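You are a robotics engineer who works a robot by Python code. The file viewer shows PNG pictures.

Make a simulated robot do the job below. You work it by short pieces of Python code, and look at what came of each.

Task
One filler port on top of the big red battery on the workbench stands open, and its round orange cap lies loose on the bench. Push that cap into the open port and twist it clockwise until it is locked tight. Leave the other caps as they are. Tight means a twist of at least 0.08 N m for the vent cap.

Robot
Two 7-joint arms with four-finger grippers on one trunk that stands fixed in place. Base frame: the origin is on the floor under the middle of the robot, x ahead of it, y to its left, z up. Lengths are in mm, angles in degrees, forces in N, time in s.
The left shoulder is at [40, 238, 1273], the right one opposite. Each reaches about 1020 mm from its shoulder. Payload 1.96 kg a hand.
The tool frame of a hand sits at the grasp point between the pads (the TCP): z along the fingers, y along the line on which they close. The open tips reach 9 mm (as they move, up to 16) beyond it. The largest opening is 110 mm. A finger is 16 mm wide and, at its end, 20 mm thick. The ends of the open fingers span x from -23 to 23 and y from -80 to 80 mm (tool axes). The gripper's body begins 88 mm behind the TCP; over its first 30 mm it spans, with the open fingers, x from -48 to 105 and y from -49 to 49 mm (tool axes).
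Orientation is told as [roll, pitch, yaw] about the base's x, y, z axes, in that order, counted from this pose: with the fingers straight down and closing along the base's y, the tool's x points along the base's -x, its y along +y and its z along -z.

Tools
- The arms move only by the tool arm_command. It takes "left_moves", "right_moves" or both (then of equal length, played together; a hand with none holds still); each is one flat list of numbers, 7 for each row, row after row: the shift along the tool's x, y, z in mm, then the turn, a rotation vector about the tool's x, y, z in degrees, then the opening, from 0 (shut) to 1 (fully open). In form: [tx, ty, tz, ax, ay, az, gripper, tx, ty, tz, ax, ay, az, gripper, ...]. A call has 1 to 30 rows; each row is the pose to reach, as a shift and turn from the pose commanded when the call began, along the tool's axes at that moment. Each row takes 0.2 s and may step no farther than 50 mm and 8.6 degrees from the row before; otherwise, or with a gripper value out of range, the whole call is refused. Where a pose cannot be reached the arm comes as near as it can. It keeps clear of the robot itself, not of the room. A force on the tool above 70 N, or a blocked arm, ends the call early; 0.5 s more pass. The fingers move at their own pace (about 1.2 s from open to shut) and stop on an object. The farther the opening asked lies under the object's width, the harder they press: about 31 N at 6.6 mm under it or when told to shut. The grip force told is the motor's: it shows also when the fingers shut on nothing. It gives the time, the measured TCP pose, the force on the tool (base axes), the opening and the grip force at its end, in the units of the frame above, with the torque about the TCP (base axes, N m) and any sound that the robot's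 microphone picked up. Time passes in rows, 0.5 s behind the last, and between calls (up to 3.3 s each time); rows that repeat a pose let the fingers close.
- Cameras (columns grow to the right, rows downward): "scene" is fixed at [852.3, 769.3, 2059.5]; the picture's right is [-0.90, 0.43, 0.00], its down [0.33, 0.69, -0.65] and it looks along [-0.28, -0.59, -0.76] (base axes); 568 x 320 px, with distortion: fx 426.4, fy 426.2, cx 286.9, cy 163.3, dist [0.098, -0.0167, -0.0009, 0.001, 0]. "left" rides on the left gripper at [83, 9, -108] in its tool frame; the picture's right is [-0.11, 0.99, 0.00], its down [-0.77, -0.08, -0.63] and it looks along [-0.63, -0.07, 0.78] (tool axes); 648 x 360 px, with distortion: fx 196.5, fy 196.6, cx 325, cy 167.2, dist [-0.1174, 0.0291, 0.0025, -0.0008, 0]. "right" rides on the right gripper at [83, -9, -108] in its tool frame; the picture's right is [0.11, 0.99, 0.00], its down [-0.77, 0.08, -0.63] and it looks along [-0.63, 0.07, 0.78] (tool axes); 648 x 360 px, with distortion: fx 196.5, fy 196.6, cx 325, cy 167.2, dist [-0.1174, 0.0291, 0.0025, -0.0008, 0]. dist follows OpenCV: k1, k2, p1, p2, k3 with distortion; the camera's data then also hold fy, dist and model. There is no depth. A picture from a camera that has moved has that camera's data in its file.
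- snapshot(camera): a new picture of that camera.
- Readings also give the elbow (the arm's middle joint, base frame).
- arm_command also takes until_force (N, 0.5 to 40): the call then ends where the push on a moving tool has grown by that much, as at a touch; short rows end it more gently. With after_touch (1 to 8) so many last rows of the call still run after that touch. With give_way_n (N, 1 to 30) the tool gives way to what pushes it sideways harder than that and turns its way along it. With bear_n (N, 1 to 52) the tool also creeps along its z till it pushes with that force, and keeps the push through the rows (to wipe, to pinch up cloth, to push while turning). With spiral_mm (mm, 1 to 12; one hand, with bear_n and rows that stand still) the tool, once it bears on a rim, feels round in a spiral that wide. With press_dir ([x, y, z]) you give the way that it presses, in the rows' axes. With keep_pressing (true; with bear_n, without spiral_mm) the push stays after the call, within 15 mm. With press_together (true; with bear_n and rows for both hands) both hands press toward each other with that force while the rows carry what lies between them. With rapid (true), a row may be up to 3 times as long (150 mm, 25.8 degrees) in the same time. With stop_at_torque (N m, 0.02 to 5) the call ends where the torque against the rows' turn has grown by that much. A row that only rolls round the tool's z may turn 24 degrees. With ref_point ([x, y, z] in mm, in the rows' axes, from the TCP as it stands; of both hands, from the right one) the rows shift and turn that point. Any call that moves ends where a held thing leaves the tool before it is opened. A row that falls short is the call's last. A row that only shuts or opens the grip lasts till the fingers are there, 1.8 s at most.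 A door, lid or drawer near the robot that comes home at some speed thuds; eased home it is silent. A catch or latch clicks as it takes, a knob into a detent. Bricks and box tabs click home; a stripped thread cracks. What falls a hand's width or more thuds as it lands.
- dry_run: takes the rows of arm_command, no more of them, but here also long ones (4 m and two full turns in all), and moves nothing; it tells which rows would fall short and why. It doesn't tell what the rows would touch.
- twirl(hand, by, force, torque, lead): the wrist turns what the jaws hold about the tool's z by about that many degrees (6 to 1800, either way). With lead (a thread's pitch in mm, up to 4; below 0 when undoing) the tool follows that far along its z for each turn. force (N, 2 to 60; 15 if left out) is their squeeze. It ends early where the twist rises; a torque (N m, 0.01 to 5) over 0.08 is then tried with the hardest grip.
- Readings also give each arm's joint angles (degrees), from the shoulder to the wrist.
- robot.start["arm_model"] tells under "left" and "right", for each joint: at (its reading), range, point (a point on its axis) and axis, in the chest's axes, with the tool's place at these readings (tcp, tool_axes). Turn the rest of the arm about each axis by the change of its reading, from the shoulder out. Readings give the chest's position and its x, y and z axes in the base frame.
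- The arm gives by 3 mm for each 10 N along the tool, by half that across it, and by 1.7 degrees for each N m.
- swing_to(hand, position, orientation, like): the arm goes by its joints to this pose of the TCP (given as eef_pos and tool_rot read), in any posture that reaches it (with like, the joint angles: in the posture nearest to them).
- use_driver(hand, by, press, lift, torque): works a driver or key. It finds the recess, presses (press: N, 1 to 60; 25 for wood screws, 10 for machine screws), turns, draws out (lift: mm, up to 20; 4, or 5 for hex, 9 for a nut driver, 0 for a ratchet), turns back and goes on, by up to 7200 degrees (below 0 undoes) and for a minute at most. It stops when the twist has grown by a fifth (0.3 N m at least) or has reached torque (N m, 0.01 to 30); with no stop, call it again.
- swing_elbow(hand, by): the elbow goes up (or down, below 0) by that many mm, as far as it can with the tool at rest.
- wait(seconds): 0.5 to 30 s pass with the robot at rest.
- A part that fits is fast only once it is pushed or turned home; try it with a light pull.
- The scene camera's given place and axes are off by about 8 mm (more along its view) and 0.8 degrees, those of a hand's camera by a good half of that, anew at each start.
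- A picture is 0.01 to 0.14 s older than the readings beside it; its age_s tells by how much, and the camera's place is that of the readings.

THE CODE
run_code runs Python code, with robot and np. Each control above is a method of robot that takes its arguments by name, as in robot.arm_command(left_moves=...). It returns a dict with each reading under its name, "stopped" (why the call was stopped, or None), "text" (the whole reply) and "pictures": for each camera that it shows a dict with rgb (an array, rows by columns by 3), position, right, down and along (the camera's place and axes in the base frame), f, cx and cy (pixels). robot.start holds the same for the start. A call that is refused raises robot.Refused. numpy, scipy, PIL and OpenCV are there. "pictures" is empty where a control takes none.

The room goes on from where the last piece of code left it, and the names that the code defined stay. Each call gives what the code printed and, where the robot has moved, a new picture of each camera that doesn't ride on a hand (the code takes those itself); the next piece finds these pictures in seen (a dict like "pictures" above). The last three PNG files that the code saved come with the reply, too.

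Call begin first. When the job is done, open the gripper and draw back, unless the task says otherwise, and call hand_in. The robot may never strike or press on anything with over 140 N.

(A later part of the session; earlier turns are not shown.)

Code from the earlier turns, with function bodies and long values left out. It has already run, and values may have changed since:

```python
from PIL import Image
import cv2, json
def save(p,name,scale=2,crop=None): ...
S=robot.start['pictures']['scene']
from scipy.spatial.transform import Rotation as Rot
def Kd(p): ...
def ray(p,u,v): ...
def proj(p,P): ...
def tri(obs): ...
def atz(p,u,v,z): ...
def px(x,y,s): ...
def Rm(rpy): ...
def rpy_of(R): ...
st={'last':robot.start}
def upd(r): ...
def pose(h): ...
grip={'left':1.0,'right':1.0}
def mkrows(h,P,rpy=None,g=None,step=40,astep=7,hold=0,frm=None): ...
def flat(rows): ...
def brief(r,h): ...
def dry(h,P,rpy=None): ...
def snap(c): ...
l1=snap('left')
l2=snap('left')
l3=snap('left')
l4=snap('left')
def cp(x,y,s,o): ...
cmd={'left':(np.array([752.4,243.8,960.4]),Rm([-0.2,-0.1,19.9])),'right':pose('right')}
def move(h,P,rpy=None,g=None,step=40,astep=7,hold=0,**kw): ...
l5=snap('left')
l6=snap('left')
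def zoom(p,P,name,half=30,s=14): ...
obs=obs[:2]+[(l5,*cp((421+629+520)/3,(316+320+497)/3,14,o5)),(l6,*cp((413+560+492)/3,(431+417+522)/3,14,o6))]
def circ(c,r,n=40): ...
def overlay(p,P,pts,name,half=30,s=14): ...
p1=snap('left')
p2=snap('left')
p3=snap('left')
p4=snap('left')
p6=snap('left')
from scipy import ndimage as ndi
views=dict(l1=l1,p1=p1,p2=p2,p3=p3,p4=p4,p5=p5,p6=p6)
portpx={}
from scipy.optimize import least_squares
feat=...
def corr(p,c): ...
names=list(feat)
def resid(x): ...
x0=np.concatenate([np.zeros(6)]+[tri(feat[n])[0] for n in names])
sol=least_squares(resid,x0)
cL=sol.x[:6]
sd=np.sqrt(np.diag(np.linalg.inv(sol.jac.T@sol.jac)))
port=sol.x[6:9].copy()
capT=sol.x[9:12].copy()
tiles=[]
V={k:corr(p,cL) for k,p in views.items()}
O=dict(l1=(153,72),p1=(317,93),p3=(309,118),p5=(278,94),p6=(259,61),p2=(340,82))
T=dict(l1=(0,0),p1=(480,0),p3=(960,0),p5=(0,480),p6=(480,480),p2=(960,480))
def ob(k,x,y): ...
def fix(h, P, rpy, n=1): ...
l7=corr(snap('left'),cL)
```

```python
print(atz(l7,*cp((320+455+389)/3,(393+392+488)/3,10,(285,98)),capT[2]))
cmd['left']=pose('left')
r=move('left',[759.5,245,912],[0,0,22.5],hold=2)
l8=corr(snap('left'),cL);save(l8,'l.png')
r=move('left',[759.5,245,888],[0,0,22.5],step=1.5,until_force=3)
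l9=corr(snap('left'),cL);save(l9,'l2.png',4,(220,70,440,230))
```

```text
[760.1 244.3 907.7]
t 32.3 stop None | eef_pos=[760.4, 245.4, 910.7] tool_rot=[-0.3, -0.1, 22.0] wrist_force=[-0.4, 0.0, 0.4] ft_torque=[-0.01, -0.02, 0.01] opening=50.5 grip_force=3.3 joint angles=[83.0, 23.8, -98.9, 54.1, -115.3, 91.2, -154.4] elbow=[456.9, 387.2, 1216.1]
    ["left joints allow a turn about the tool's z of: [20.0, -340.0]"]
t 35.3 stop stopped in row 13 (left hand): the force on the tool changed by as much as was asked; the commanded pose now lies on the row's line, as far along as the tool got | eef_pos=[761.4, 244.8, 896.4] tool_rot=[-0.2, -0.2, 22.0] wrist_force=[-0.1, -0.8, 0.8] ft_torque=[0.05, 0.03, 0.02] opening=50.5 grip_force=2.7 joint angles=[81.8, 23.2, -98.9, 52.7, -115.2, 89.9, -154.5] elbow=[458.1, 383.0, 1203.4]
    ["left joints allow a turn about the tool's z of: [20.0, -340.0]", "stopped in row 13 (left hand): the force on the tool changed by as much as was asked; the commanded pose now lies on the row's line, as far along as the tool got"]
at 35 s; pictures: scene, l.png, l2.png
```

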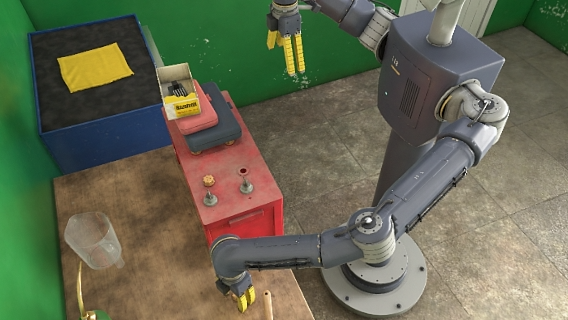

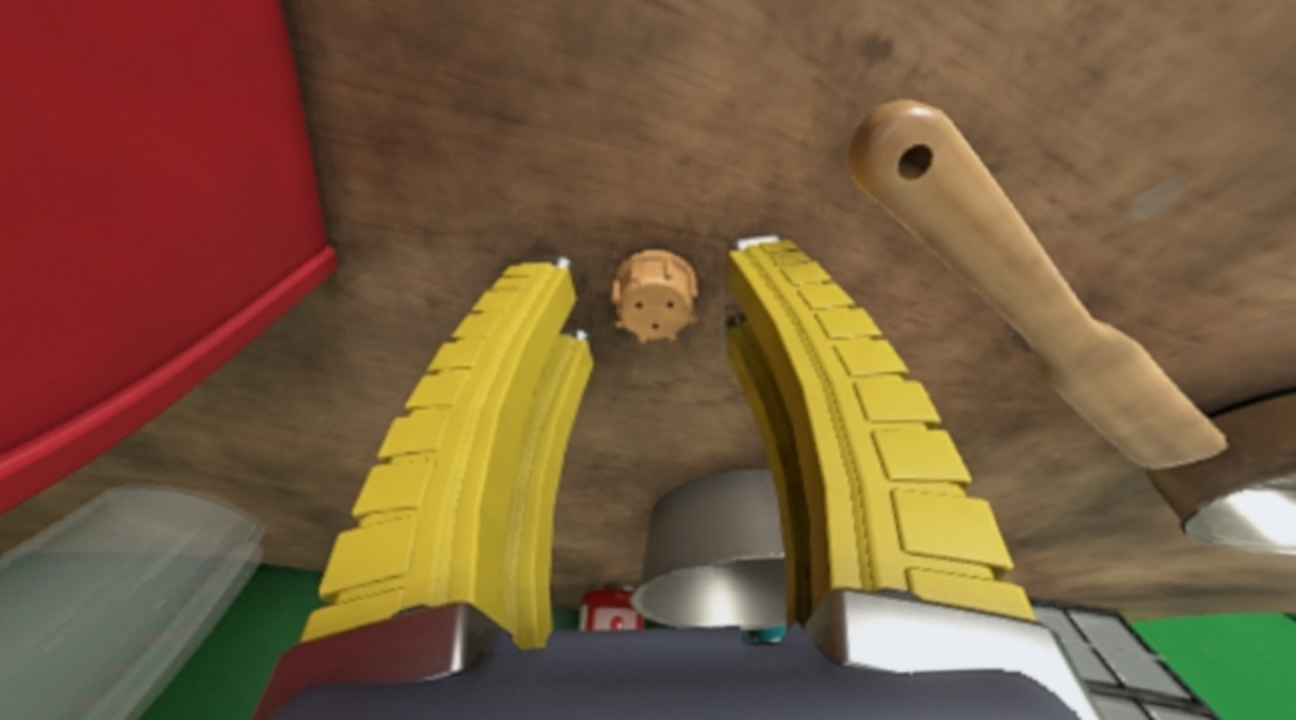

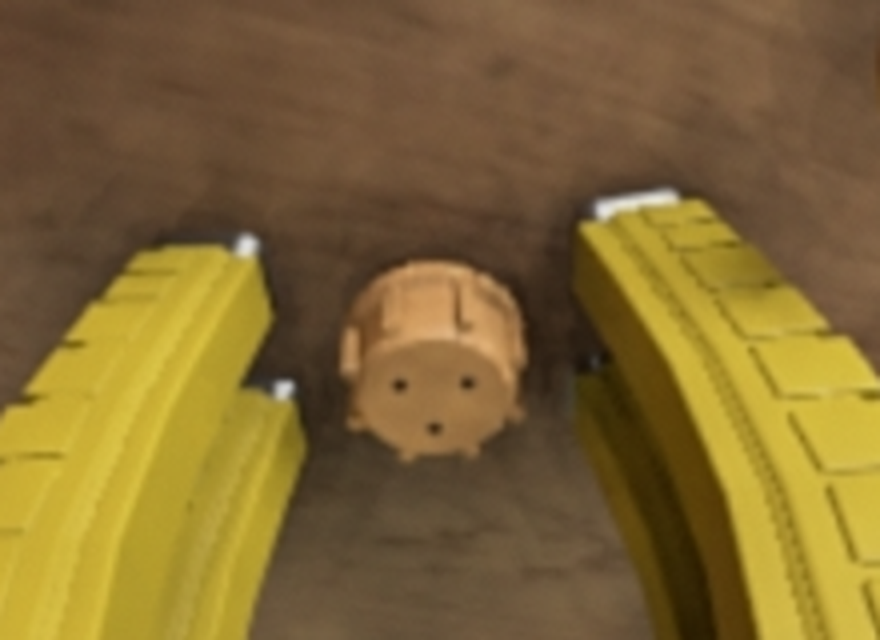

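```python
o9=(l9,*cp((400+468+434)/3,(385+383+429)/3,4,(220,70)))
o8=(l8,*px((639+670+655)/3,(305+305+326)/3,2))
o7=(l7,*cp((320+455+389)/3,(393+392+488)/3,10,(285,98)))
allo=[(corr(p,cL),u,v) for p,u,v in obs]+[o7,o8,o9]
print(tri(allo))
for o in allo: print(atz(*o,905),atz(*o,908))
print('spot2',tri([(corr(p,cL),u,v) for p,u,v in feat['spot2']]+[(l7,*px(836,53,2)),(l8,*px(876,45,2))]))
print('spot',tri([(corr(p,cL),u,v) for p,u,v in feat['spot']]+[(l7,*px(1079,187,2)),(l8,*px(1157,199,2))]))
p,R=pose('left')
for n,(x,y) in dict(Lnear=(258,238),Lfar=(295,382),Rnear=(592,203)).items():
    for z in (881,884): print(n,z,(R.T@(atz(l9,*cp(x,y,4,(220,70)),z)-p)).round(1))
# bench height by photo-consistency
def rect(p,z,c=(760,245),h=70):
    g=np.mgrid[-h:h:1.0,-h:h:1.0];P=np.stack([g[0].ravel()+c[0],g[1].ravel()+c[1],np.full(g[0].size,z)],1)
    uv=proj(p,P).astype(np.float32).reshape(2*h,2*h,2)
    return cv2.remap(p['rgb'].astype(np.float32).mean(2),uv[...,0],uv[...,1],cv2.INTER_LINEAR)
for a,b in [(corr(l4,cL),l9),(corr(l5,cL),l8),(corr(l5,cL),corr(l6,cL))]:
    sc=[]
    for z in range(872,896):
        A,B=[rect(x,z,(715,225),25) for x in (a,b)]
        A,B=[ndi.gaussian_filter(x,1)-ndi.gaussian_filter(x,5) for x in (A,B)]
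        sc.append(np.corrcoef(A.ravel(),B.ravel())[0,1])
    print(872+np.argmax(sc),max(sc))
```

```text
(array([758.2, 244.9, 908.6]), [0.2, 0.8, 1.0, 0.6, 1.5, 0.5, 0.3])
[760.1 245.3 905. ] [758.3 245.1 908. ]
[759.5 244.7 905. ] [757.9 244.3 908. ]
[758.9 246.4 905. ] [758.3 246.  908. ]
[760.2 246.3 905. ] [758.2 245.6 908. ]
[761.7 244.8 905. ] [759.9 244.3 908. ]
[760.  245.7 905. ] [758.  245.1 908. ]
[761.3 245.7 905. ] [758.9 245.  908. ]
spot2 (array([665.5, 284. , 885.9]), [0.6, 0.8, 0.8, 0.9, 1.1])
spot (array([670.9, 415.2, 883.8]), [1.3, 1.1, 1.6, 0.4, 0.6, 0.9])
Lnear 881 [ 19.1 -27.6  15.4]
Lnear 884 [ 20.6 -26.8  12.4]
Lfar 881 [-13.1 -27.6  15.5]
Lfar 884 [-10.7 -26.7  12.5]
Rnear 881 [20.  29.9 15.2]
Rnear 884 [21.4 29.3 12.2]
888 0.9536203067048337
872 0.031915414589167884
872 0.2005276978009834
at 35 s; pictures: none, as the robot has not moved
```

```python
r=move('left',[758.3,243.8,906.5],[0,0,22.5],hold=2)
r=move('left',[758.3,243.8,906.5],[0,0,22.5],g=0.32,hold=2)
la=corr(snap('left'),cL);save(la,'l.png',5,(240,80,420,220))
```

```text
t 36.0 stop None | eef_pos=[757.9, 244.9, 905.7] tool_rot=[0.1, 0.2, 22.7] wrist_force=[-0.3, -0.8, -0.2] ft_torque=[-0.04, 0.02, 0.02] opening=50.5 grip_force=3.0 joint angles=[82.7, 23.7, -99.3, 54.1, -115.2, 91.2, -153.7] elbow=[455.4, 385.8, 1216.9]
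    ["left joints allow a turn about the tool's z of: [20.0, -340.0]"]
t 37.2 stop None | eef_pos=[757.9, 244.6, 905.8] tool_rot=[0.1, 0.2, 22.7] wrist_force=[-0.6, 0.1, -0.6] ft_torque=[0.02, 0.0, 0.0] opening=36.9 grip_force=3.8 joint angles=[82.8, 23.7, -99.3, 54.1, -115.2, 91.2, -153.7] elbow=[455.4, 385.8, 1216.9]
    ["left joints allow a turn about the tool's z of: [20.0, -340.0]"]
at 37 s; pictures: scene, l.png
```

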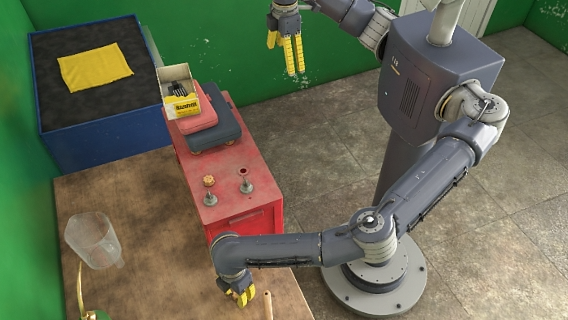

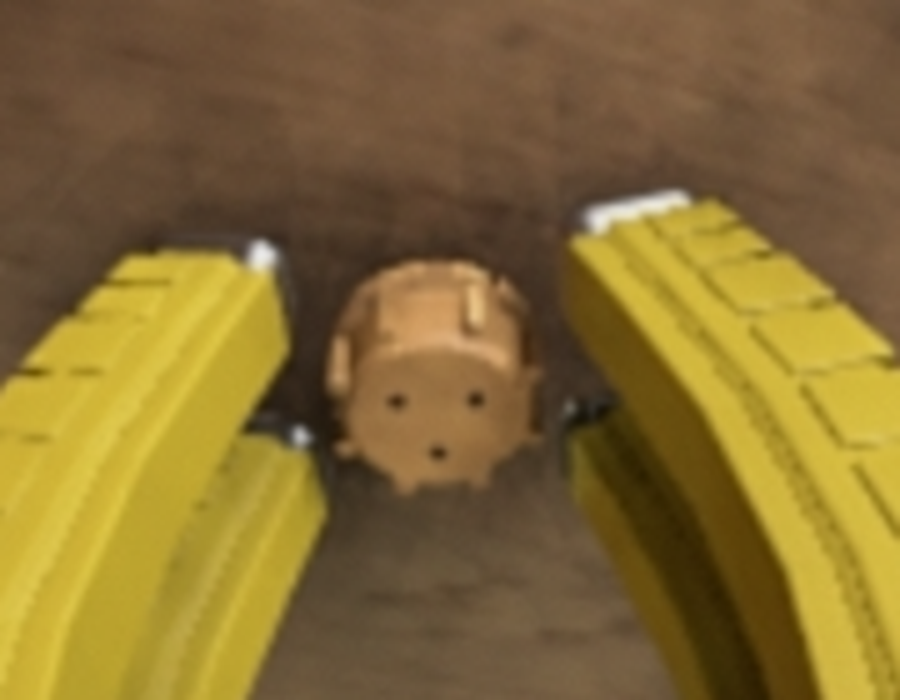

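```python
r=move('left',[758.3,243.8,906.5],[0,0,22.5],g=0.1,hold=3)
lb=corr(snap('left'),cL);save(lb,'l.png',5,(240,80,420,220))
r=move('left',[756,243.8,935],[0,0,22.5],step=10,hold=2)
lc=corr(snap('left'),cL);save(lc,'l2.png',5,(240,80,420,220))
```

```text
t 38.8 stop None | eef_pos=[757.9, 244.7, 905.8] tool_rot=[0.1, 0.2, 22.7] wrist_force=[0.4, -0.4, 0.2] ft_torque=[0.02, 0.03, 0.0] opening=15.8 grip_force=19.1 joint angles=[82.8, 23.7, -99.3, 54.1, -115.2, 91.2, -153.7] elbow=[455.4, 385.8, 1216.9]
    ["left joints allow a turn about the tool's z of: [20.0, -340.0]"]
t 39.9 stop None | eef_pos=[754.8, 242.6, 934.8] tool_rot=[0.1, 0.2, 22.7] wrist_force=[0.2, -0.8, 0.6] ft_torque=[0.0, 0.0, 0.02] opening=15.2 grip_force=18.8 joint angles=[85.3, 24.9, -99.8, 57.0, -115.0, 93.2, -153.0] elbow=[455.1, 395.7, 1234.2]
    ["left joints allow a turn about the tool's z of: [20.0, -340.0]"]
at 40 s; pictures: scene, l.png, l2.png
```

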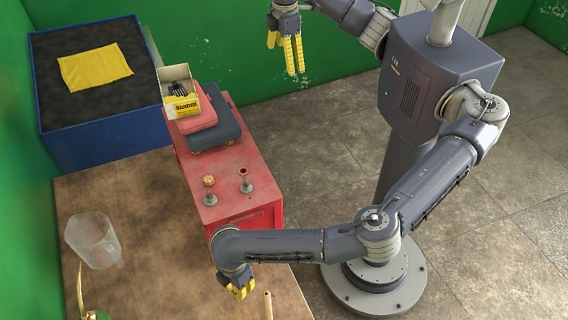

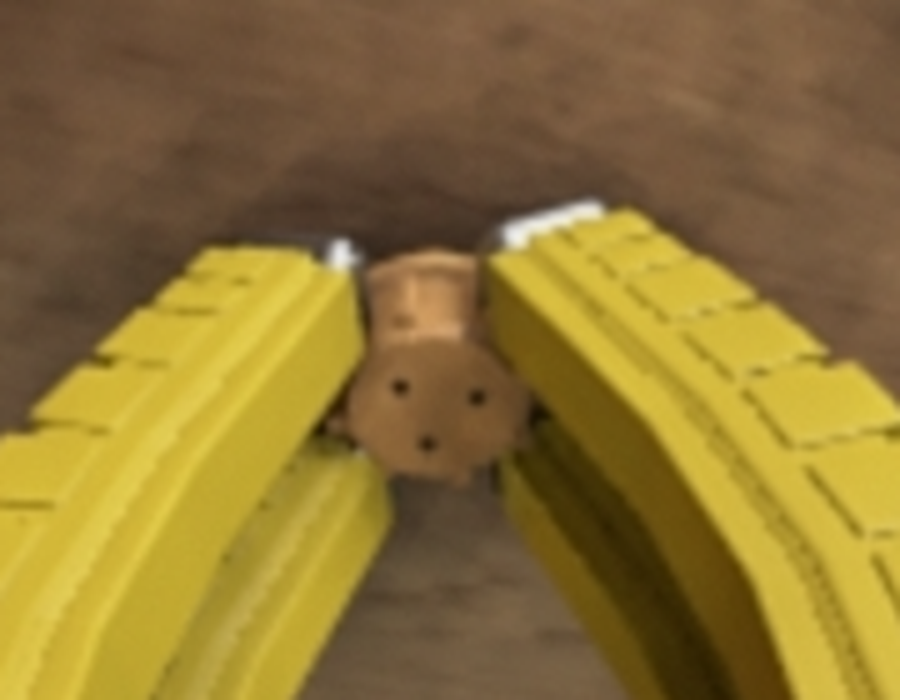

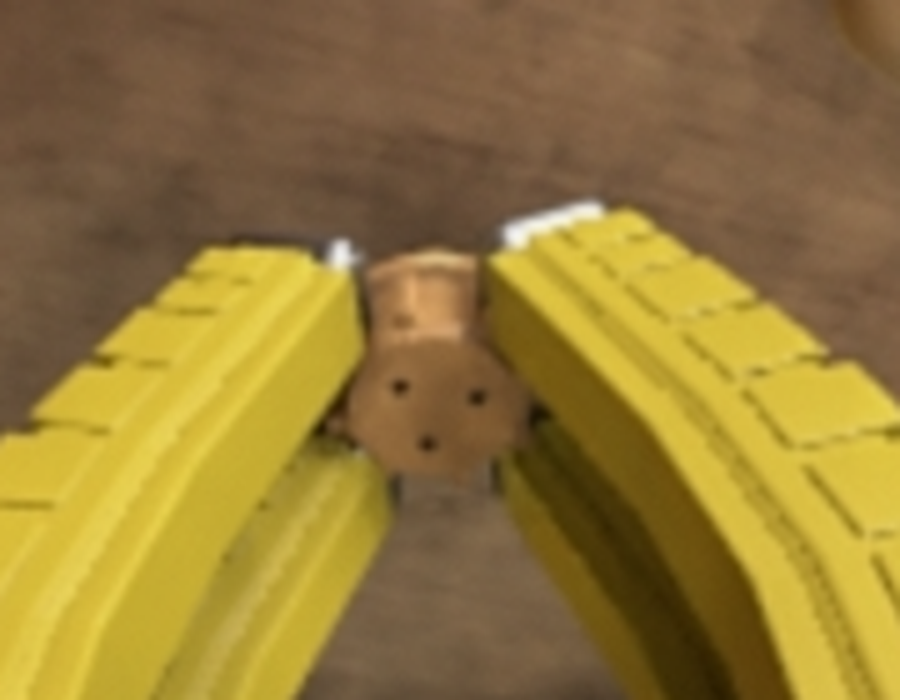

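```python
r=move('left',[756,243.8,935],[0,0,22.5],g=0.0,hold=2)
r=move('left',[720,250,1060],[0,0,22.5],step=25)
r=move('left',[680,245,1210],[0,0,40],step=25)
r=move('left',[627,0,1210],[0,0,73],step=25,hold=2)
ld=corr(snap('left'),cL);save(ld,'l.png',5,(240,50,420,220))
dry('right',[470,-110,1150],[0,-50,20])
dry('right',[500,-60,1150],[0,-50,20])
dry('right',[500,-100,1150],[0,-50,35])
```

```text
t 41.4 stop None | eef_pos=[754.8, 242.5, 934.8] tool_rot=[0.1, 0.2, 22.7] wrist_force=[0.0, 0.5, -0.3] ft_torque=[0.02, 0.03, 0.01] opening=13.9 grip_force=30.2 joint angles=[85.3, 24.9, -99.8, 57.0, -115.0, 93.2, -153.0] elbow=[455.1, 395.7, 1234.2]
    ["left joints allow a turn about the tool's z of: [20.0, -340.0]"]
t 42.8 stop stopped in row 5 (left hand): the held thing left the tool; the commanded pose is now the measured one | eef_pos=[734.6, 246.7, 1007.9] tool_rot=[0.2, -0.3, 22.7] wrist_force=[0.0, -0.5, -0.2] ft_torque=[0.0, 0.02, 0.01] opening=0.0 grip_force=23.9 joint angles=[92.3, 29.2, -101.0, 67.2, -114.6, 98.1, -149.9] elbow=[443.3, 424.1, 1281.5]
    ["left joints allow a turn about the tool's z of: [20.0, -340.0]", 'stopped in row 5 (left hand): the held thing left the tool; the commanded pose is now the measured one']
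t 45.1 stop None | eef_pos=[678.4, 245.3, 1210.3] tool_rot=[-0.2, -0.2, 39.8] wrist_force=[-0.5, 0.2, 0.4] ft_torque=[-0.02, 0.02, -0.02] opening=0.0 grip_force=25.1 joint angles=[110.3, 33.4, -100.4, 77.4, -112.6, 115.8, -135.6] elbow=[406.5, 456.4, 1399.8]
    ["left joints allow a turn about the tool's z of: [40.0, -330.0]"]
t 47.9 stop None | eef_pos=[625.7, -1.2, 1211.2] tool_rot=[0.0, 0.2, 72.9] wrist_force=[0.6, -0.5, -0.7] ft_torque=[0.02, 0.0, 0.01] opening=0.0 grip_force=24.4 joint angles=[106.0, 12.4, -90.2, 78.6, -115.2, 118.3, -80.0] elbow=[461.9, 303.9, 1393.6]
    ["left joints allow a turn about the tool's z of: [90.0, -280.0]"]
right hand would fall short: row 6, 7, 8 (row 6: joint 4 at its end (1 is at the shoulder); short by 11.0 mm and 3.0 degrees; no clear posture reaches the last pose from here; it does with the tool turned by [-5.0, 14.0, 0.0] degrees about the base axes)
every row is in reach
every row is in reach
at 48 s; pictures: scene, l.png
```

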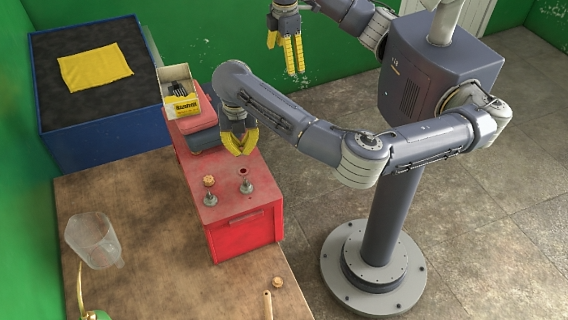

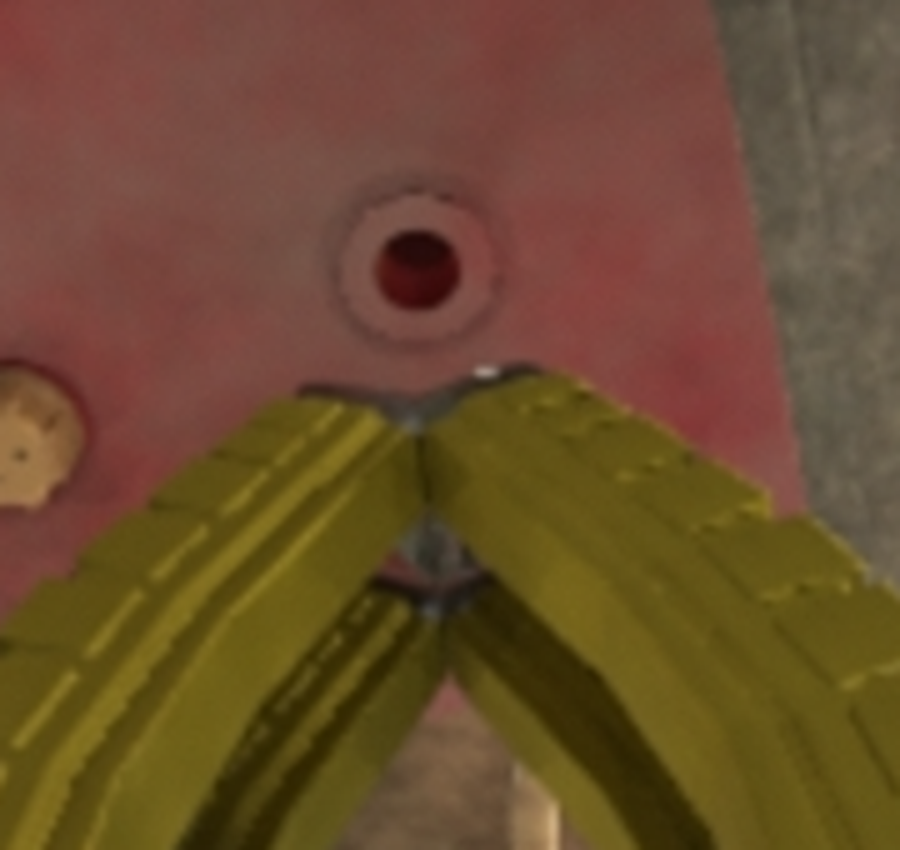

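```python
_move=move
class Stop(Exception): pass
def move(h,P,rpy=None,ok=False,**kw):
    r=_move(h,P,rpy,**kw)
    if r['stopped'] and not ok: raise Stop(r['stopped'])
    return r
S2=seen['scene'];save(S2,'s.png',10,(230,250,320,320))
print(atz(S2,278,283,890), atz(S,238,294.5,895))
r=move('left',[620,260,1210],[0,0,20],g=0.6)
r=move('left',[620,270,1030],[0,0,10],hold=2)
m1=corr(snap('left'),cL);save(m1,'l.png')
```

```text
[644.  268.8 890. ] [760.9 253.3 895. ]
t 50.0 stop None | eef_pos=[617.9, 258.6, 1211.1] tool_rot=[-0.1, -0.1, 19.6] wrist_force=[-0.7, -0.4, 0.6] ft_torque=[0.03, -0.06, -0.04] opening=67.2 grip_force=2.8 joint angles=[112.9, 40.5, -100.9, 91.3, -110.5, 114.7, -148.6] elbow=[372.0, 501.8, 1402.2]
    ["left joints allow a turn about the tool's z of: [20.0, -350.0]"]
t 51.6 stop None | eef_pos=[617.1, 271.5, 1028.1] tool_rot=[-0.1, -0.1, 10.1] wrist_force=[0.5, -0.2, 0.1] ft_torque=[0.03, 0.01, -0.01] opening=67.2 grip_force=2.3 joint angles=[95.9, 43.5, -101.8, 96.4, -116.7, 98.3, -147.8] elbow=[381.2, 520.4, 1302.0]
    ["left joints allow a turn about the tool's z of: [20.0, -350.0]"]
at 52 s; pictures: scene, s.png, l.png
```

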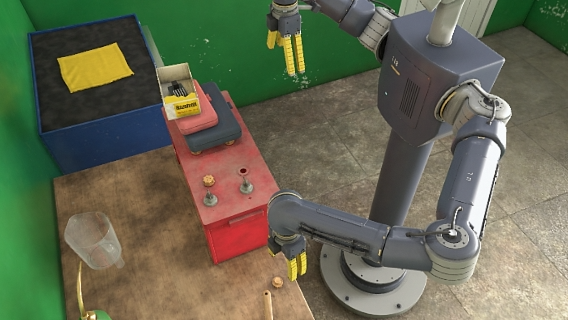

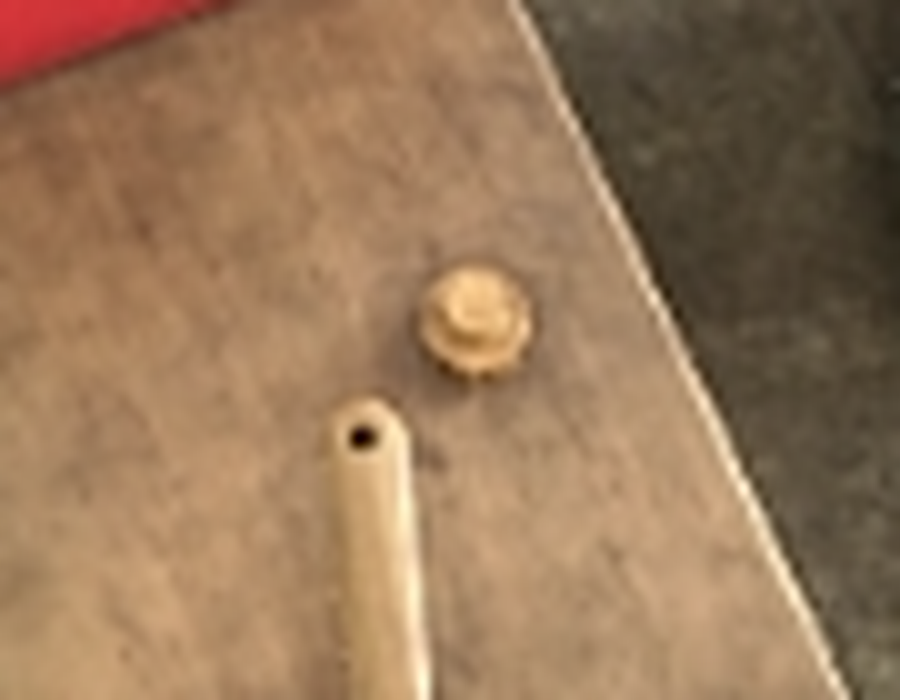

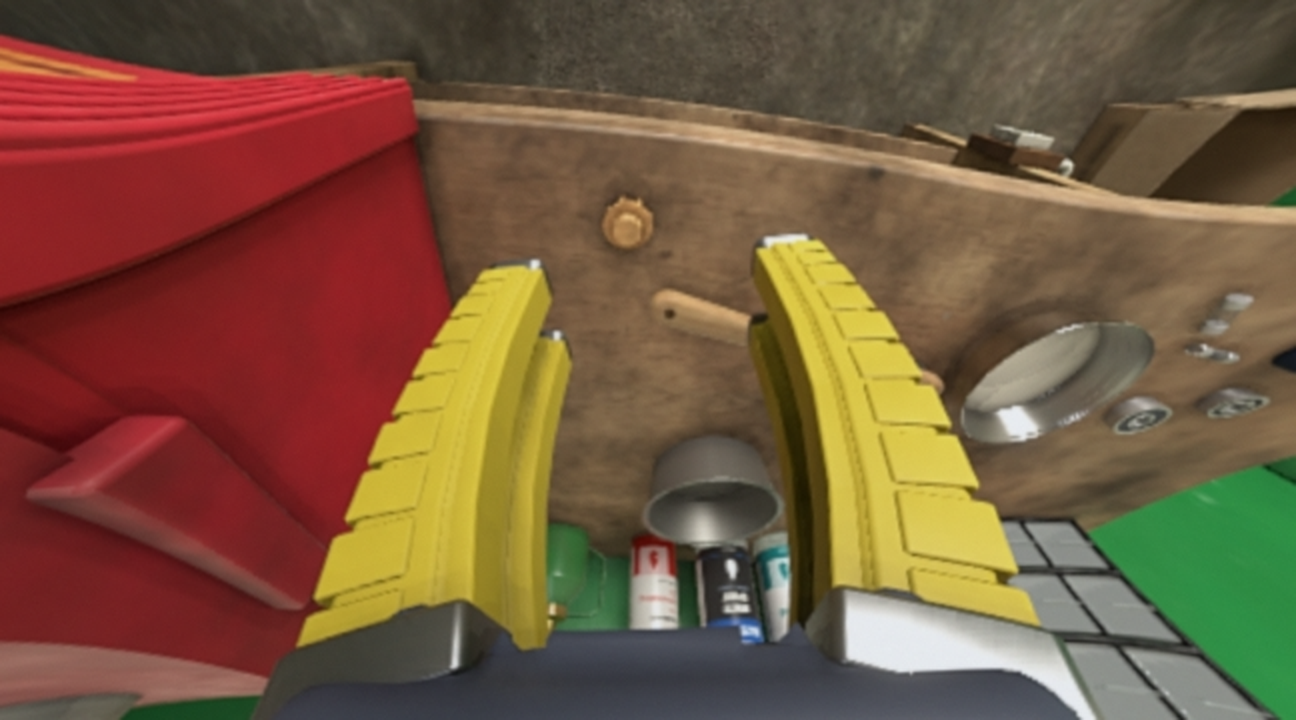

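```python
print(atz(m1,*px(628,226,2),903), 'brush hole now',atz(m1,*px(670,313,2),922.4))
r=move('left',[600,262,965],[0,0,10],g=0.5,hold=2)
m2=corr(snap('left'),cL)
r=move('left',[660,255,970],[0,0,10],hold=2)
m3=corr(snap('left'),cL)
r=move('left',[560,255,935],[0,-20,10],hold=2)
m4=corr(snap('left'),cL)
C=[640,262,900]
om2=zoom(m2,C,'a.png');om3=zoom(m3,C,'b.png');om4=zoom(m4,C,'c.png')
```

```text
[639.1 258.2 903. ] brush hole now [690.2 288.9 922.4]
t 52.6 stop None | eef_pos=[596.5, 261.1, 963.6] tool_rot=[-0.1, -0.1, 10.1] wrist_force=[-0.6, -0.1, 0.4] ft_torque=[-0.02, 0.0, -0.03] opening=55.9 grip_force=3.4 joint angles=[89.8, 43.7, -102.4, 99.5, -120.0, 92.8, -141.6] elbow=[384.2, 521.8, 1265.7]
    ["left joints allow a turn about the tool's z of: [30.0, -340.0]"]
t 53.4 stop None | eef_pos=[655.5, 255.0, 967.9] tool_rot=[0.0, 0.1, 10.0] wrist_force=[0.6, 0.1, 0.0] ft_torque=[0.02, -0.02, -0.02] opening=55.9 grip_force=2.3 joint angles=[90.3, 37.8, -102.4, 86.4, -116.7, 93.0, -149.3] elbow=[407.8, 485.5, 1267.5]
    ["left joints allow a turn about the tool's z of: [20.0, -350.0]"]
t 54.6 stop None | eef_pos=[558.8, 254.5, 934.2] tool_rot=[-0.2, -19.9, 10.2] wrist_force=[0.0, -0.3, -0.2] ft_torque=[-0.02, -0.02, -0.01] opening=55.9 grip_force=3.0 joint angles=[86.0, 48.5, -105.5, 119.8, -148.1, 87.9, -116.8] elbow=[355.6, 550.2, 1240.2]
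    ["left joints allow a turn about the tool's z of: [80.0, -310.0]"]
a.png (293, 125)
b.png (303, 70)
c.png (293, 143)
at 55 s; pictures: scene, a.png, b.png, c.png
```

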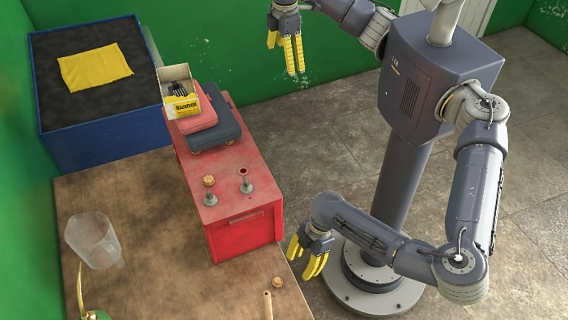

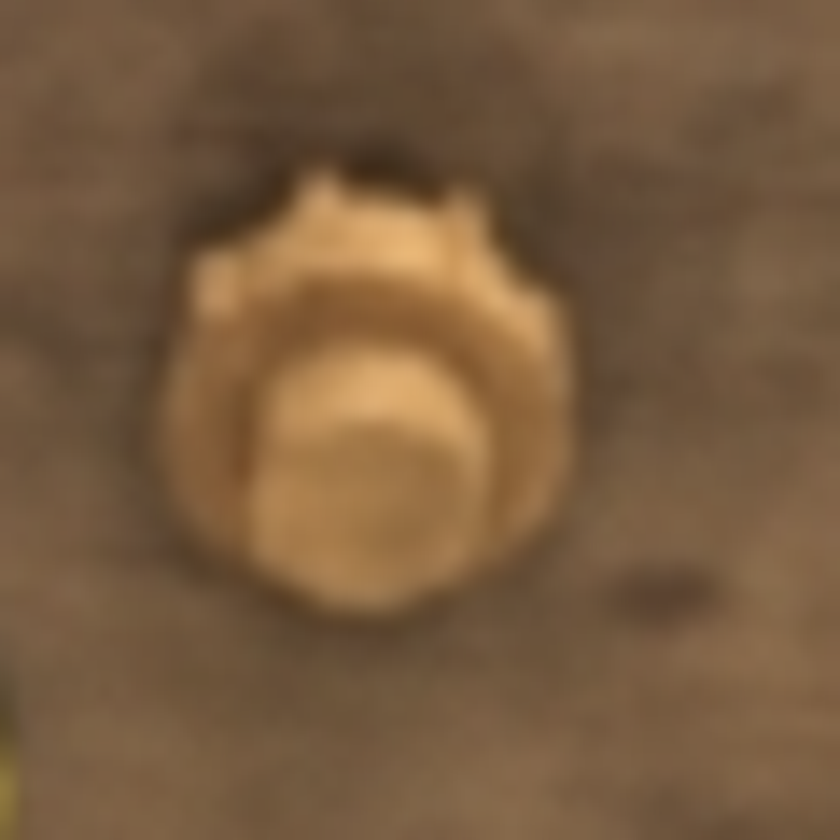

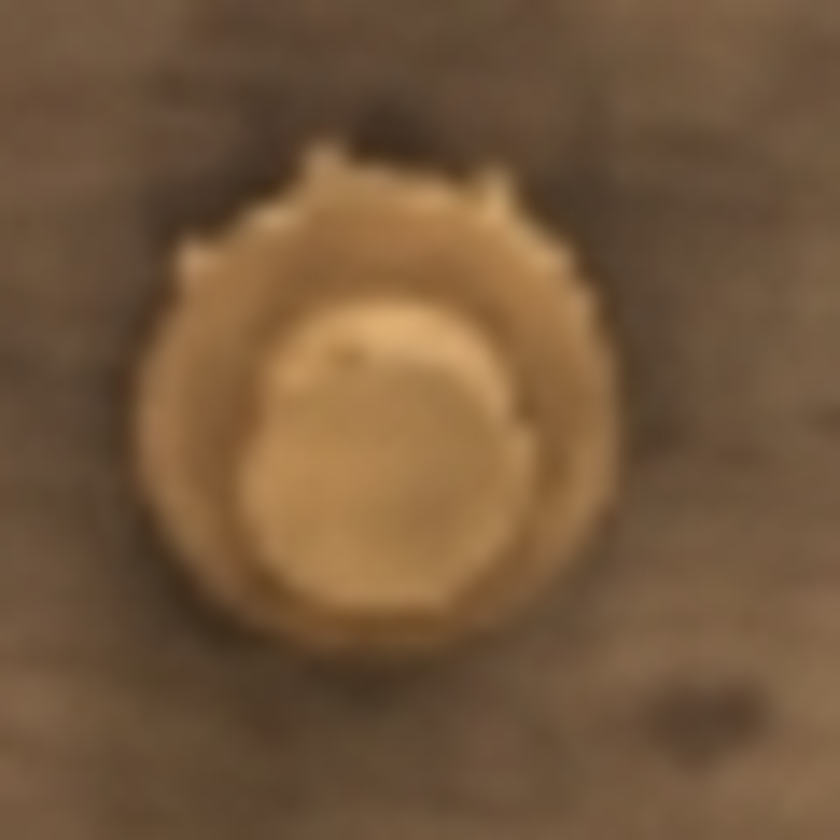

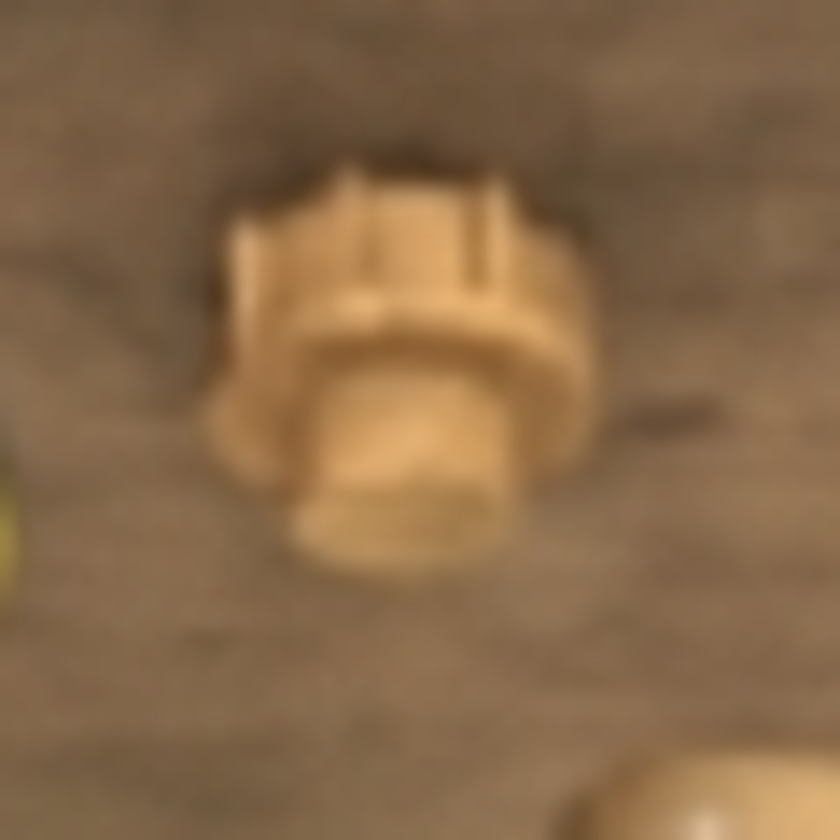

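```python
stem,res=tri([(m2,*cp(368,515,14,om2)),(m3,*cp(385,480,14,om3)),(m4,*cp(403,528,14,om4))]);print('stem end',stem,res)
fl,res=tri([(m2,*cp(368,437,14,om2)),(m3,*cp(380,412,14,om3)),(m4,*cp(403,425,14,om4))]);print('flange',fl,res)
print('spot2',tri([(m2,*cp(662,597,14,om2)),(m3,*cp(703,722,14,om3)),(m4,*cp(668,417,14,om4))]))
for p,n in [(m2,'a.png'),(m3,'b.png'),(m4,'c.png')]:
    overlay(p,stem-[0,0,10],[circ(stem,7.5),circ(stem-[0,0,9],14.5),circ(stem-[0,0,24],12)],n,half=24,s=14)
def Rtilt(az,tau):
    # az: azimuth of the camera side u ; tau: tilt of the fingers toward u
    a,t=np.radians([az,tau]);u=np.array([np.cos(a),np.sin(a),0]);zz=np.array([0,0,1.])
    z=-zz*np.cos(t)+u*np.sin(t);x=u*np.cos(t)+zz*np.sin(t)
    return np.stack([x,np.cross(z,x),z],1)
def drypath(h,wps):
    p0,Rr=cmd[h];rows=[]
    for P,R in wps:
        rows.append(list(Rr.T@(np.array(P,float)-p0))+list(Rot.from_matrix(Rr.T@R).as_rotvec(degrees=True))+[grip[h]])
    print(robot.dry_run(**{h+'_moves':flat(rows)})['text'])
print(rpy_of(Rtilt(190,0)),rpy_of(Rtilt(0,75)))
drypath('left',[([625,258,905],Rtilt(190,0)),([740,215,950],Rtilt(190,0)),([740,230,950],Rtilt(270,0)),([740,230,950],Rtilt(350,0)),([740,230,950],Rtilt(350,40)),([740,230,915],Rtilt(350,75))])
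```

```text
stem end [639.9 258.3 909.2] [0.9, 0.2, 0.7]
flange [638.6 258.2 900.8] [1.1, 0.4, 1.0]
spot2 (array([666.7, 285.2, 883.5]), [1.2, 0.5, 0.7])
a.png [295 131]
b.png [305  76]
c.png [296 148]
[ 0.  0. 10.] [  0.  75. 180.]
left hand would fall short: row 6 (row 6: joint 5 at its end (1 is at the shoulder); short by 28.0 mm and 38.0 degrees; another posture of the arm reaches the last pose)
at 55 s; pictures: scene, a.png, b.png, c.png
```

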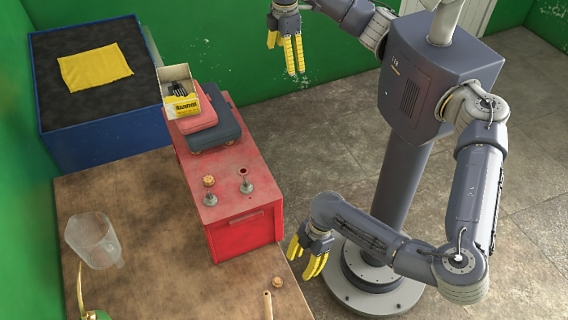

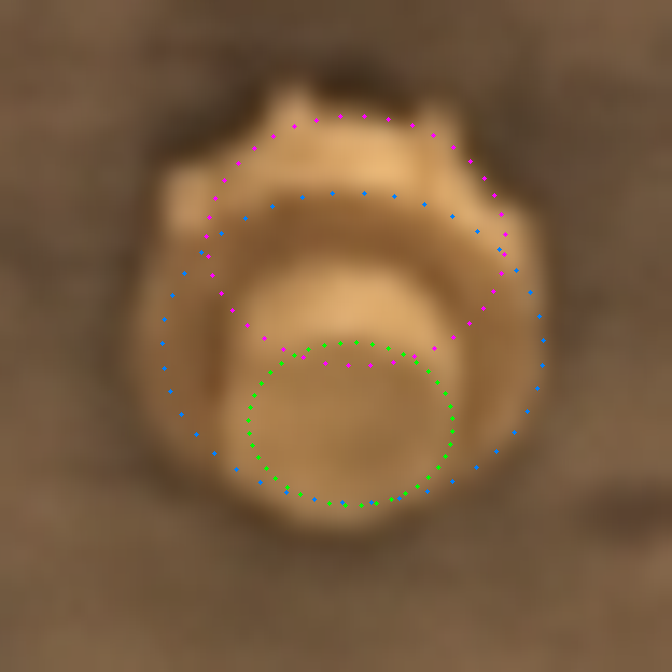

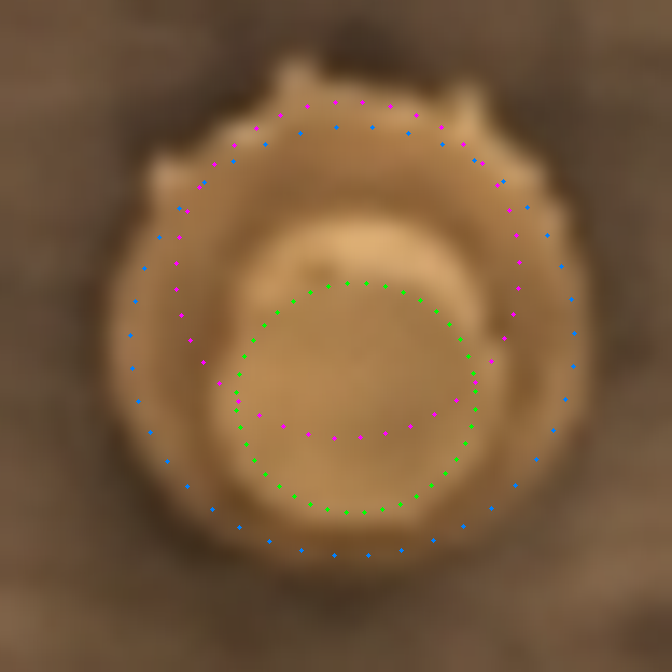

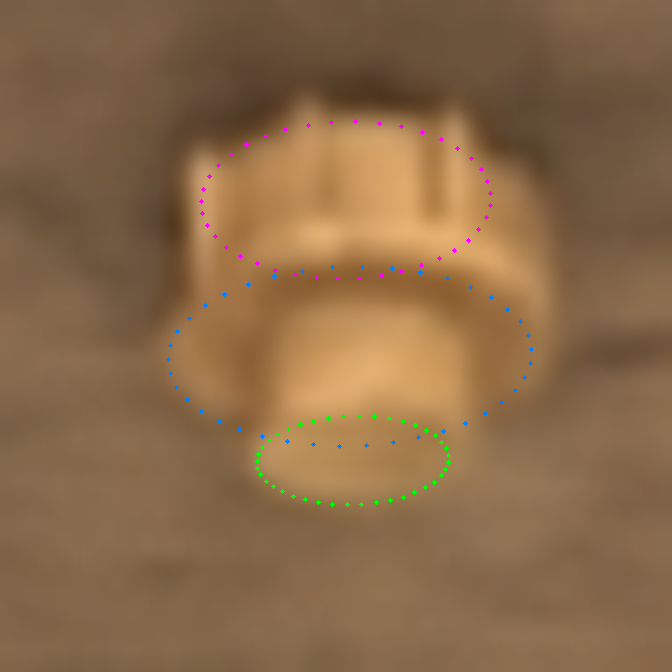

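```python
# camera in tool frame (corrected)
pT,RT=pose('left')
def tocam(p,pT,RT):
    q=dict(p);q['position']=RT.T@(p['position']-pT)
    for k in('right','down','along'): q[k]=RT.T@p[k]
    return q
camT=tocam(m4,pT,RT);print(camT['position'].round(1),camT['along'].round(3))
def atx(u,v,x):
    o,r=ray(camT,u,v);return (o+r*(x-o[0])/r[0]).round(1)
c5=lambda x,y:cp(x,y,5,(240,80))
for n,(x,y,X) in dict(L_in_near=(350,268,23),L_in_far=(363,350,7),L_out=(205,248,23),L_metal=(340,238,23),L_metal_out=(235,236,23),R_in=(482,258,23),R_in_far=(492,335,7),R_out=(635,210,23),R_metal_in=(497,228,23),R_metal_out=(600,200,23),
   Lf_in_near=(385,465,-7),Lf_in_far=(393,520,-23),L_knee=(200,455,23),L_knee2=(105,620,23),R_knee=(650,420,23),R_knee2=(745,565,23)).items(): print(n,atx(*c5(x,y),X))
save(lb,'a.png',10,(270,105,380,200));save(la,'b.png',10,(270,105,380,200))
```

```text
[  78.4    8.8 -107.2] [-0.626 -0.062  0.777]
L_in_near [23.  -5.7 -5.7]
L_in_far [ 7.  -6.8  1. ]
L_out [ 23.  -24.7   3.3]
L_metal [23.  -7.4  2.2]
L_metal_out [ 23.  -21.3   5.8]
R_in [23.   9.8 -6.2]
R_in_far [ 7.  10.4  1.8]
R_out [23.  29.   2.6]
R_metal_in [23. 12.  1.]
R_metal_out [23.  25.2  6.1]
Lf_in_near [-7.  -5.4 -6.3]
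Lf_in_far [-23.   -6.5  -0.3]
L_knee [ 23.  -17.7 -38.2]
L_knee2 [ 23.  -21.9 -57.6]
R_knee [ 23.   23.3 -38.5]
R_knee2 [ 23.   27.3 -56.7]
at 55 s; pictures: a.png, b.png
```

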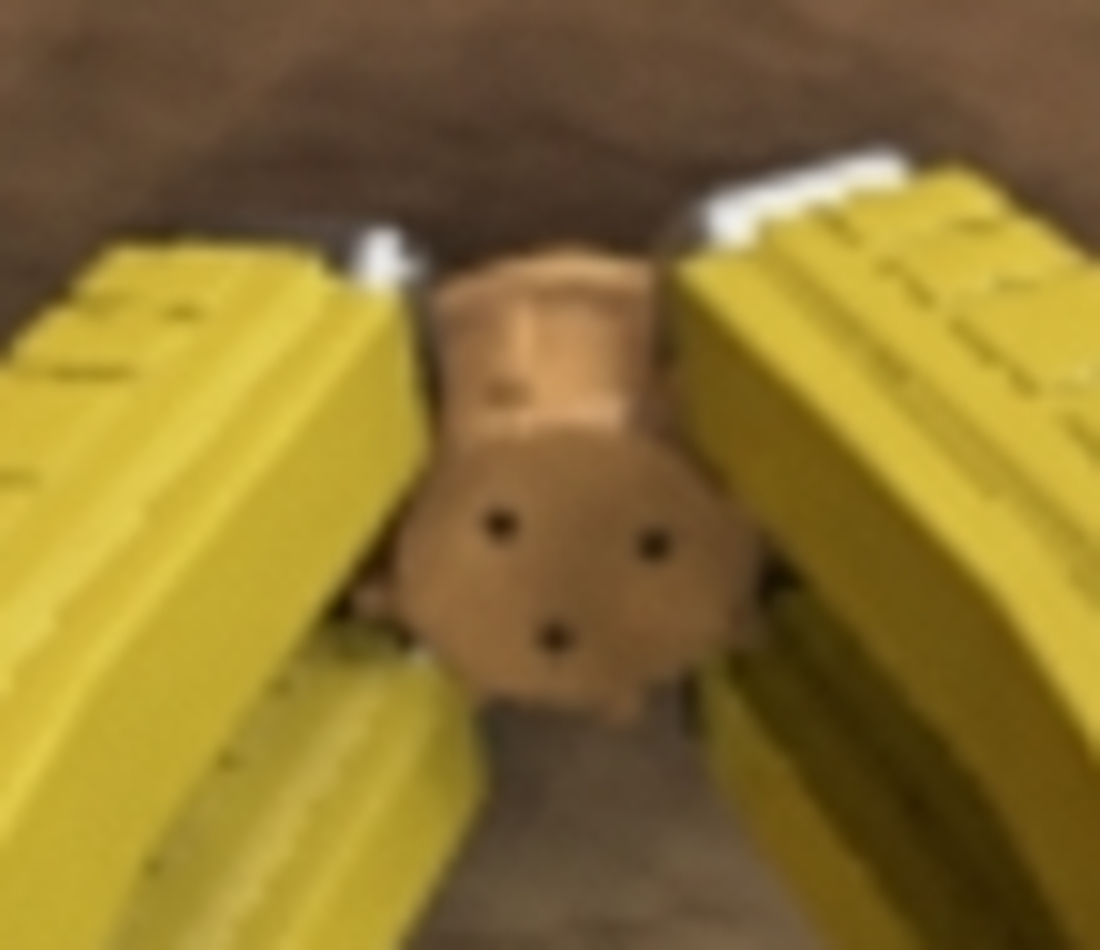

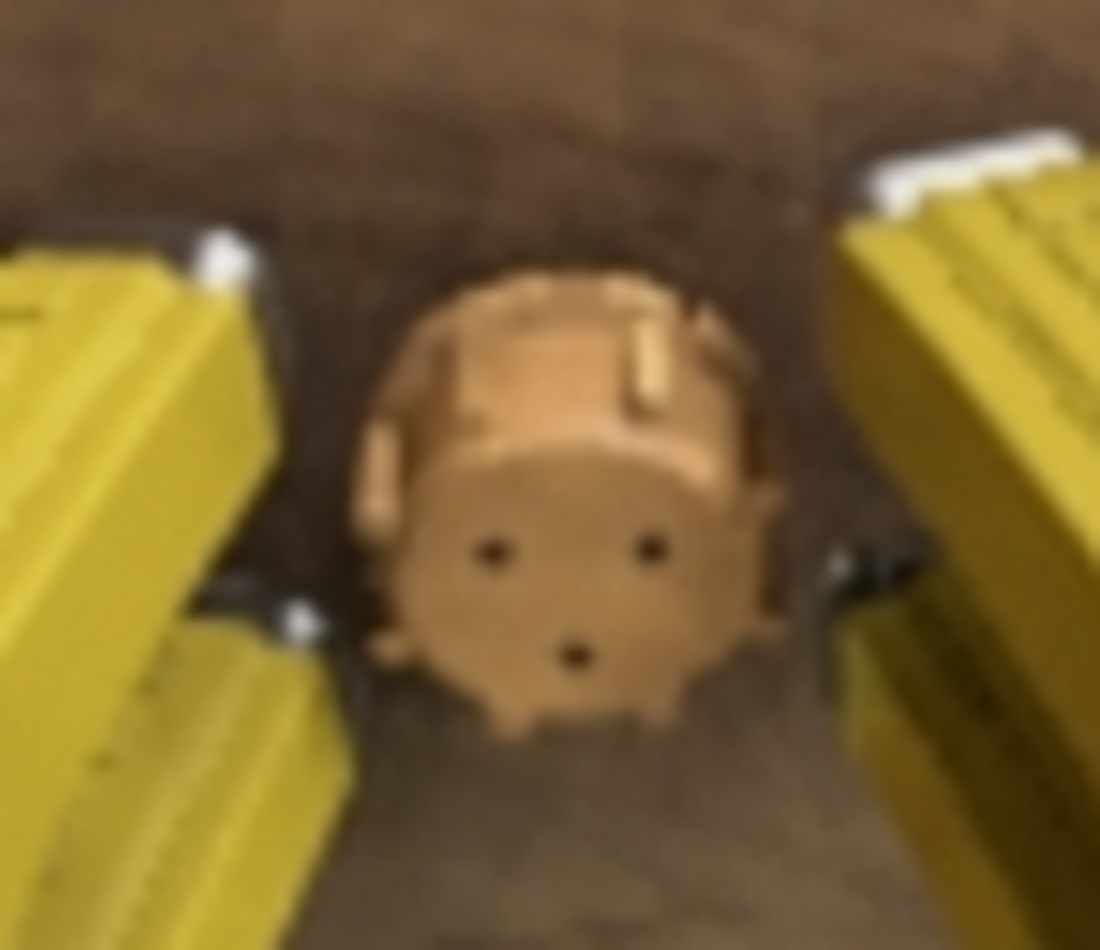

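```python
for x,y in [(430,116),(640,133),(800,163),(1000,203)]: print('edge',atz(m1,*px(x,y,2),884))
print('batt foot',atz(m1,*px(417,135,2),884),atz(m1,*px(450,300,2),884))
l4c=corr(l4,cL)
print('brush',atz(l4c,*px(790,115,2),925),atz(l4c,*px(820,93,2),925),atz(l4c,*px(1000,285,2),925),atz(l4c,*px(1100,380,2),925))
print('bowl',atz(l4c,*px(745,415,2),884),atz(l4c,*px(660,480,2),884))
AM=robot.start['arm_model']
def fk(h,q,frames=False):
    m=AM[h];R=np.eye(3);t=np.zeros(3);pts=[]
    for i in range(7):
        a=np.array(m['axis'][i]);p=np.array(m['point'][i])
        pts.append(R@p+t+[0,0,1273.2])
        Ri=Rot.from_rotvec(a/np.linalg.norm(a)*(q[i]-m['at'][i]),degrees=True).as_matrix()
        t=t+R@(p-Ri@p);R=R@Ri
    P=R@m['tcp']+t+[-0.2,-0.5,1273.2];Rt=R@np.array(m['tool_axes']).T
    return (P,Rt,np.array(pts)) if frames else (P,Rt)
P,R=fk('left',st['last']['left_joint angles']);print(P.round(1),rpy_of(R).round(1))
def drypath(h,wps):
    p0,Rr=cmd[h];rows=[]
    for P,R in wps:
        rows.append(list(Rr.T@(np.array(P,float)-p0))+list(Rot.from_matrix(Rr.T@R).as_rotvec(degrees=True))+[grip[h]])
    return robot.dry_run(**{h+'_moves':flat(rows)})['text']
for az0,az1 in [(270,270),(290,290),(310,310),(330,330),(290,330),(290,350),(270,360),(290,360)]:
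    print(az0,az1,drypath('left',[([625,258,905],Rtilt(190,0)),([660,215,990],Rtilt(190,0)),([660,215,990],Rtilt(az0,0)),([660,215,990],Rtilt(az0,45)),([660,215,990],Rtilt(az0,75)),([660,215,990],Rtilt((az0+az1)/2,75)),([660,215,990],Rtilt(az1,75)),([660,215,915],Rtilt(az1,75)),([660,215,915],Rtilt(az1,95))]))
```

```text
edge [582.5 137.1 884. ]
edge [587.3 262.4 884. ]
edge [596.  363.2 884. ]
edge [604.4 515.4 884. ]
batt foot [593.6 126.3 884. ] [716.3 119.7 884. ]
brush [685.3 272.6 925. ] [676.3 279.2 925. ] [719.6 396.9 925. ] [754.8 510.6 925. ]
bowl [874.1 342.4 884. ] [972.8 305.4 884. ]
[558.6 253.9 934.9] [ -0.2 -19.9  10.3]
270 270 every row is in reach
290 290 every row is in reach
310 310 every row is in reach
330 330 every row is in reach
290 330 every row is in reach
290 350 every row is in reach
270 360 every row is in reach
290 360 every row is in reach
at 55 s; pictures: scene
```

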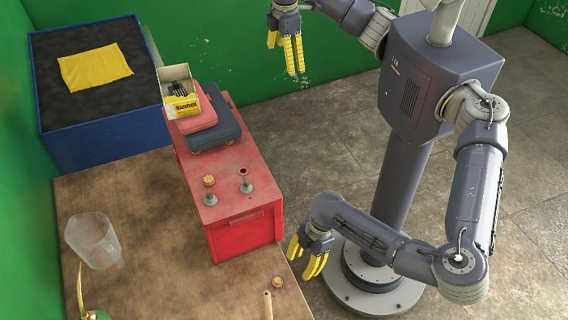

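```python
rng_=np.array(AM['left']['range'])
def ik(h,P,R,q0,w=0.02,lim=False):
    def f(q):
        p,r=fk(h,q);return np.concatenate([(p-P),Rot.from_matrix(r@R.T).as_rotvec(degrees=True)*3,w*(q-q0)*np.array([3,3,3,1,.3,.3,.1])])
    s=least_squares(f,np.array(q0,float));return s.x,np.abs(s.fun[:6]).max()
for q0 in ([85,35,-100,85,-117,90,20],[85,35,-100,85,0,-90,-100]):
    q=np.array(q0,float);print()
    for P,az,tau in [([625,258,900],190,0),([700,215,920],270,0),([700,215,920],360,0),([700,215,920],360,25),([700,215,920],360,50),([700,215,920],360,75),([660,215,920],360,90),([660,215,920],360,100)]:
        q,e=ik('left',np.array(P,float),Rtilt(az,tau),q);print(az,tau,q.round(),round(e,1),fk('left',q,True)[2][3].round())
```

```text
190 0 [  83.   40. -102.   91. -121.   88. -144.] 0.0 [ 396.  498. 1225.]
270 0 [  85.   29. -100.   73. -118.   91.  -72.] 0.0 [ 439.  427. 1229.]
360 0 [  85.   29. -100.   73. -118.   91.   18.] 0.0 [ 439.  426. 1229.]
360 25 [  83.   38. -102.   95. -142.   75.   47.] 0.0 [ 407.  482. 1222.]
360 50 [  78.   41. -106.  107. -181.   73.   73.] 0.0 [ 385.  505. 1191.]
360 75 [  71.   40. -111.  106. -223.   83.   89.] 0.0 [ 374.  500. 1143.]
360 90 [  65.   39. -114.  107. -249.   99.   90.] 0.0 [ 361.  496. 1108.]
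360 100 [  62.   37. -115.  101. -263.  106.   91.] 0.0 [ 361.  481. 1087.]

190 0 [  84.   40. -103.   91. -120.   87. -143.] 0.0 [ 398.  497. 1230.]
270 0 [  85.   29. -102.   73. -116.   90.  -72.] 0.0 [ 440.  426. 1234.]
360 0 [  85.   29. -102.   73. -117.   90.   18.] 0.0 [ 440.  426. 1234.]
360 25 [  84.   37. -103.   95. -141.   74.   48.] 0.0 [ 408.  481. 1227.]
360 50 [  79.   41. -107.  107. -181.   73.   74.] 0.0 [ 387.  504. 1196.]
360 75 [  72.   40. -112.  106. -222.   84.   90.] 0.0 [ 377.  498. 1148.]
360 90 [  66.   39. -116.  107. -249.  100.   90.] 0.0 [ 365.  494. 1112.]
360 100 [  63.   37. -117.  101. -263.  107.   92.] 0.0 [ 365.  479. 1091.]
at 55 s; pictures: none, as the robot has not moved
```

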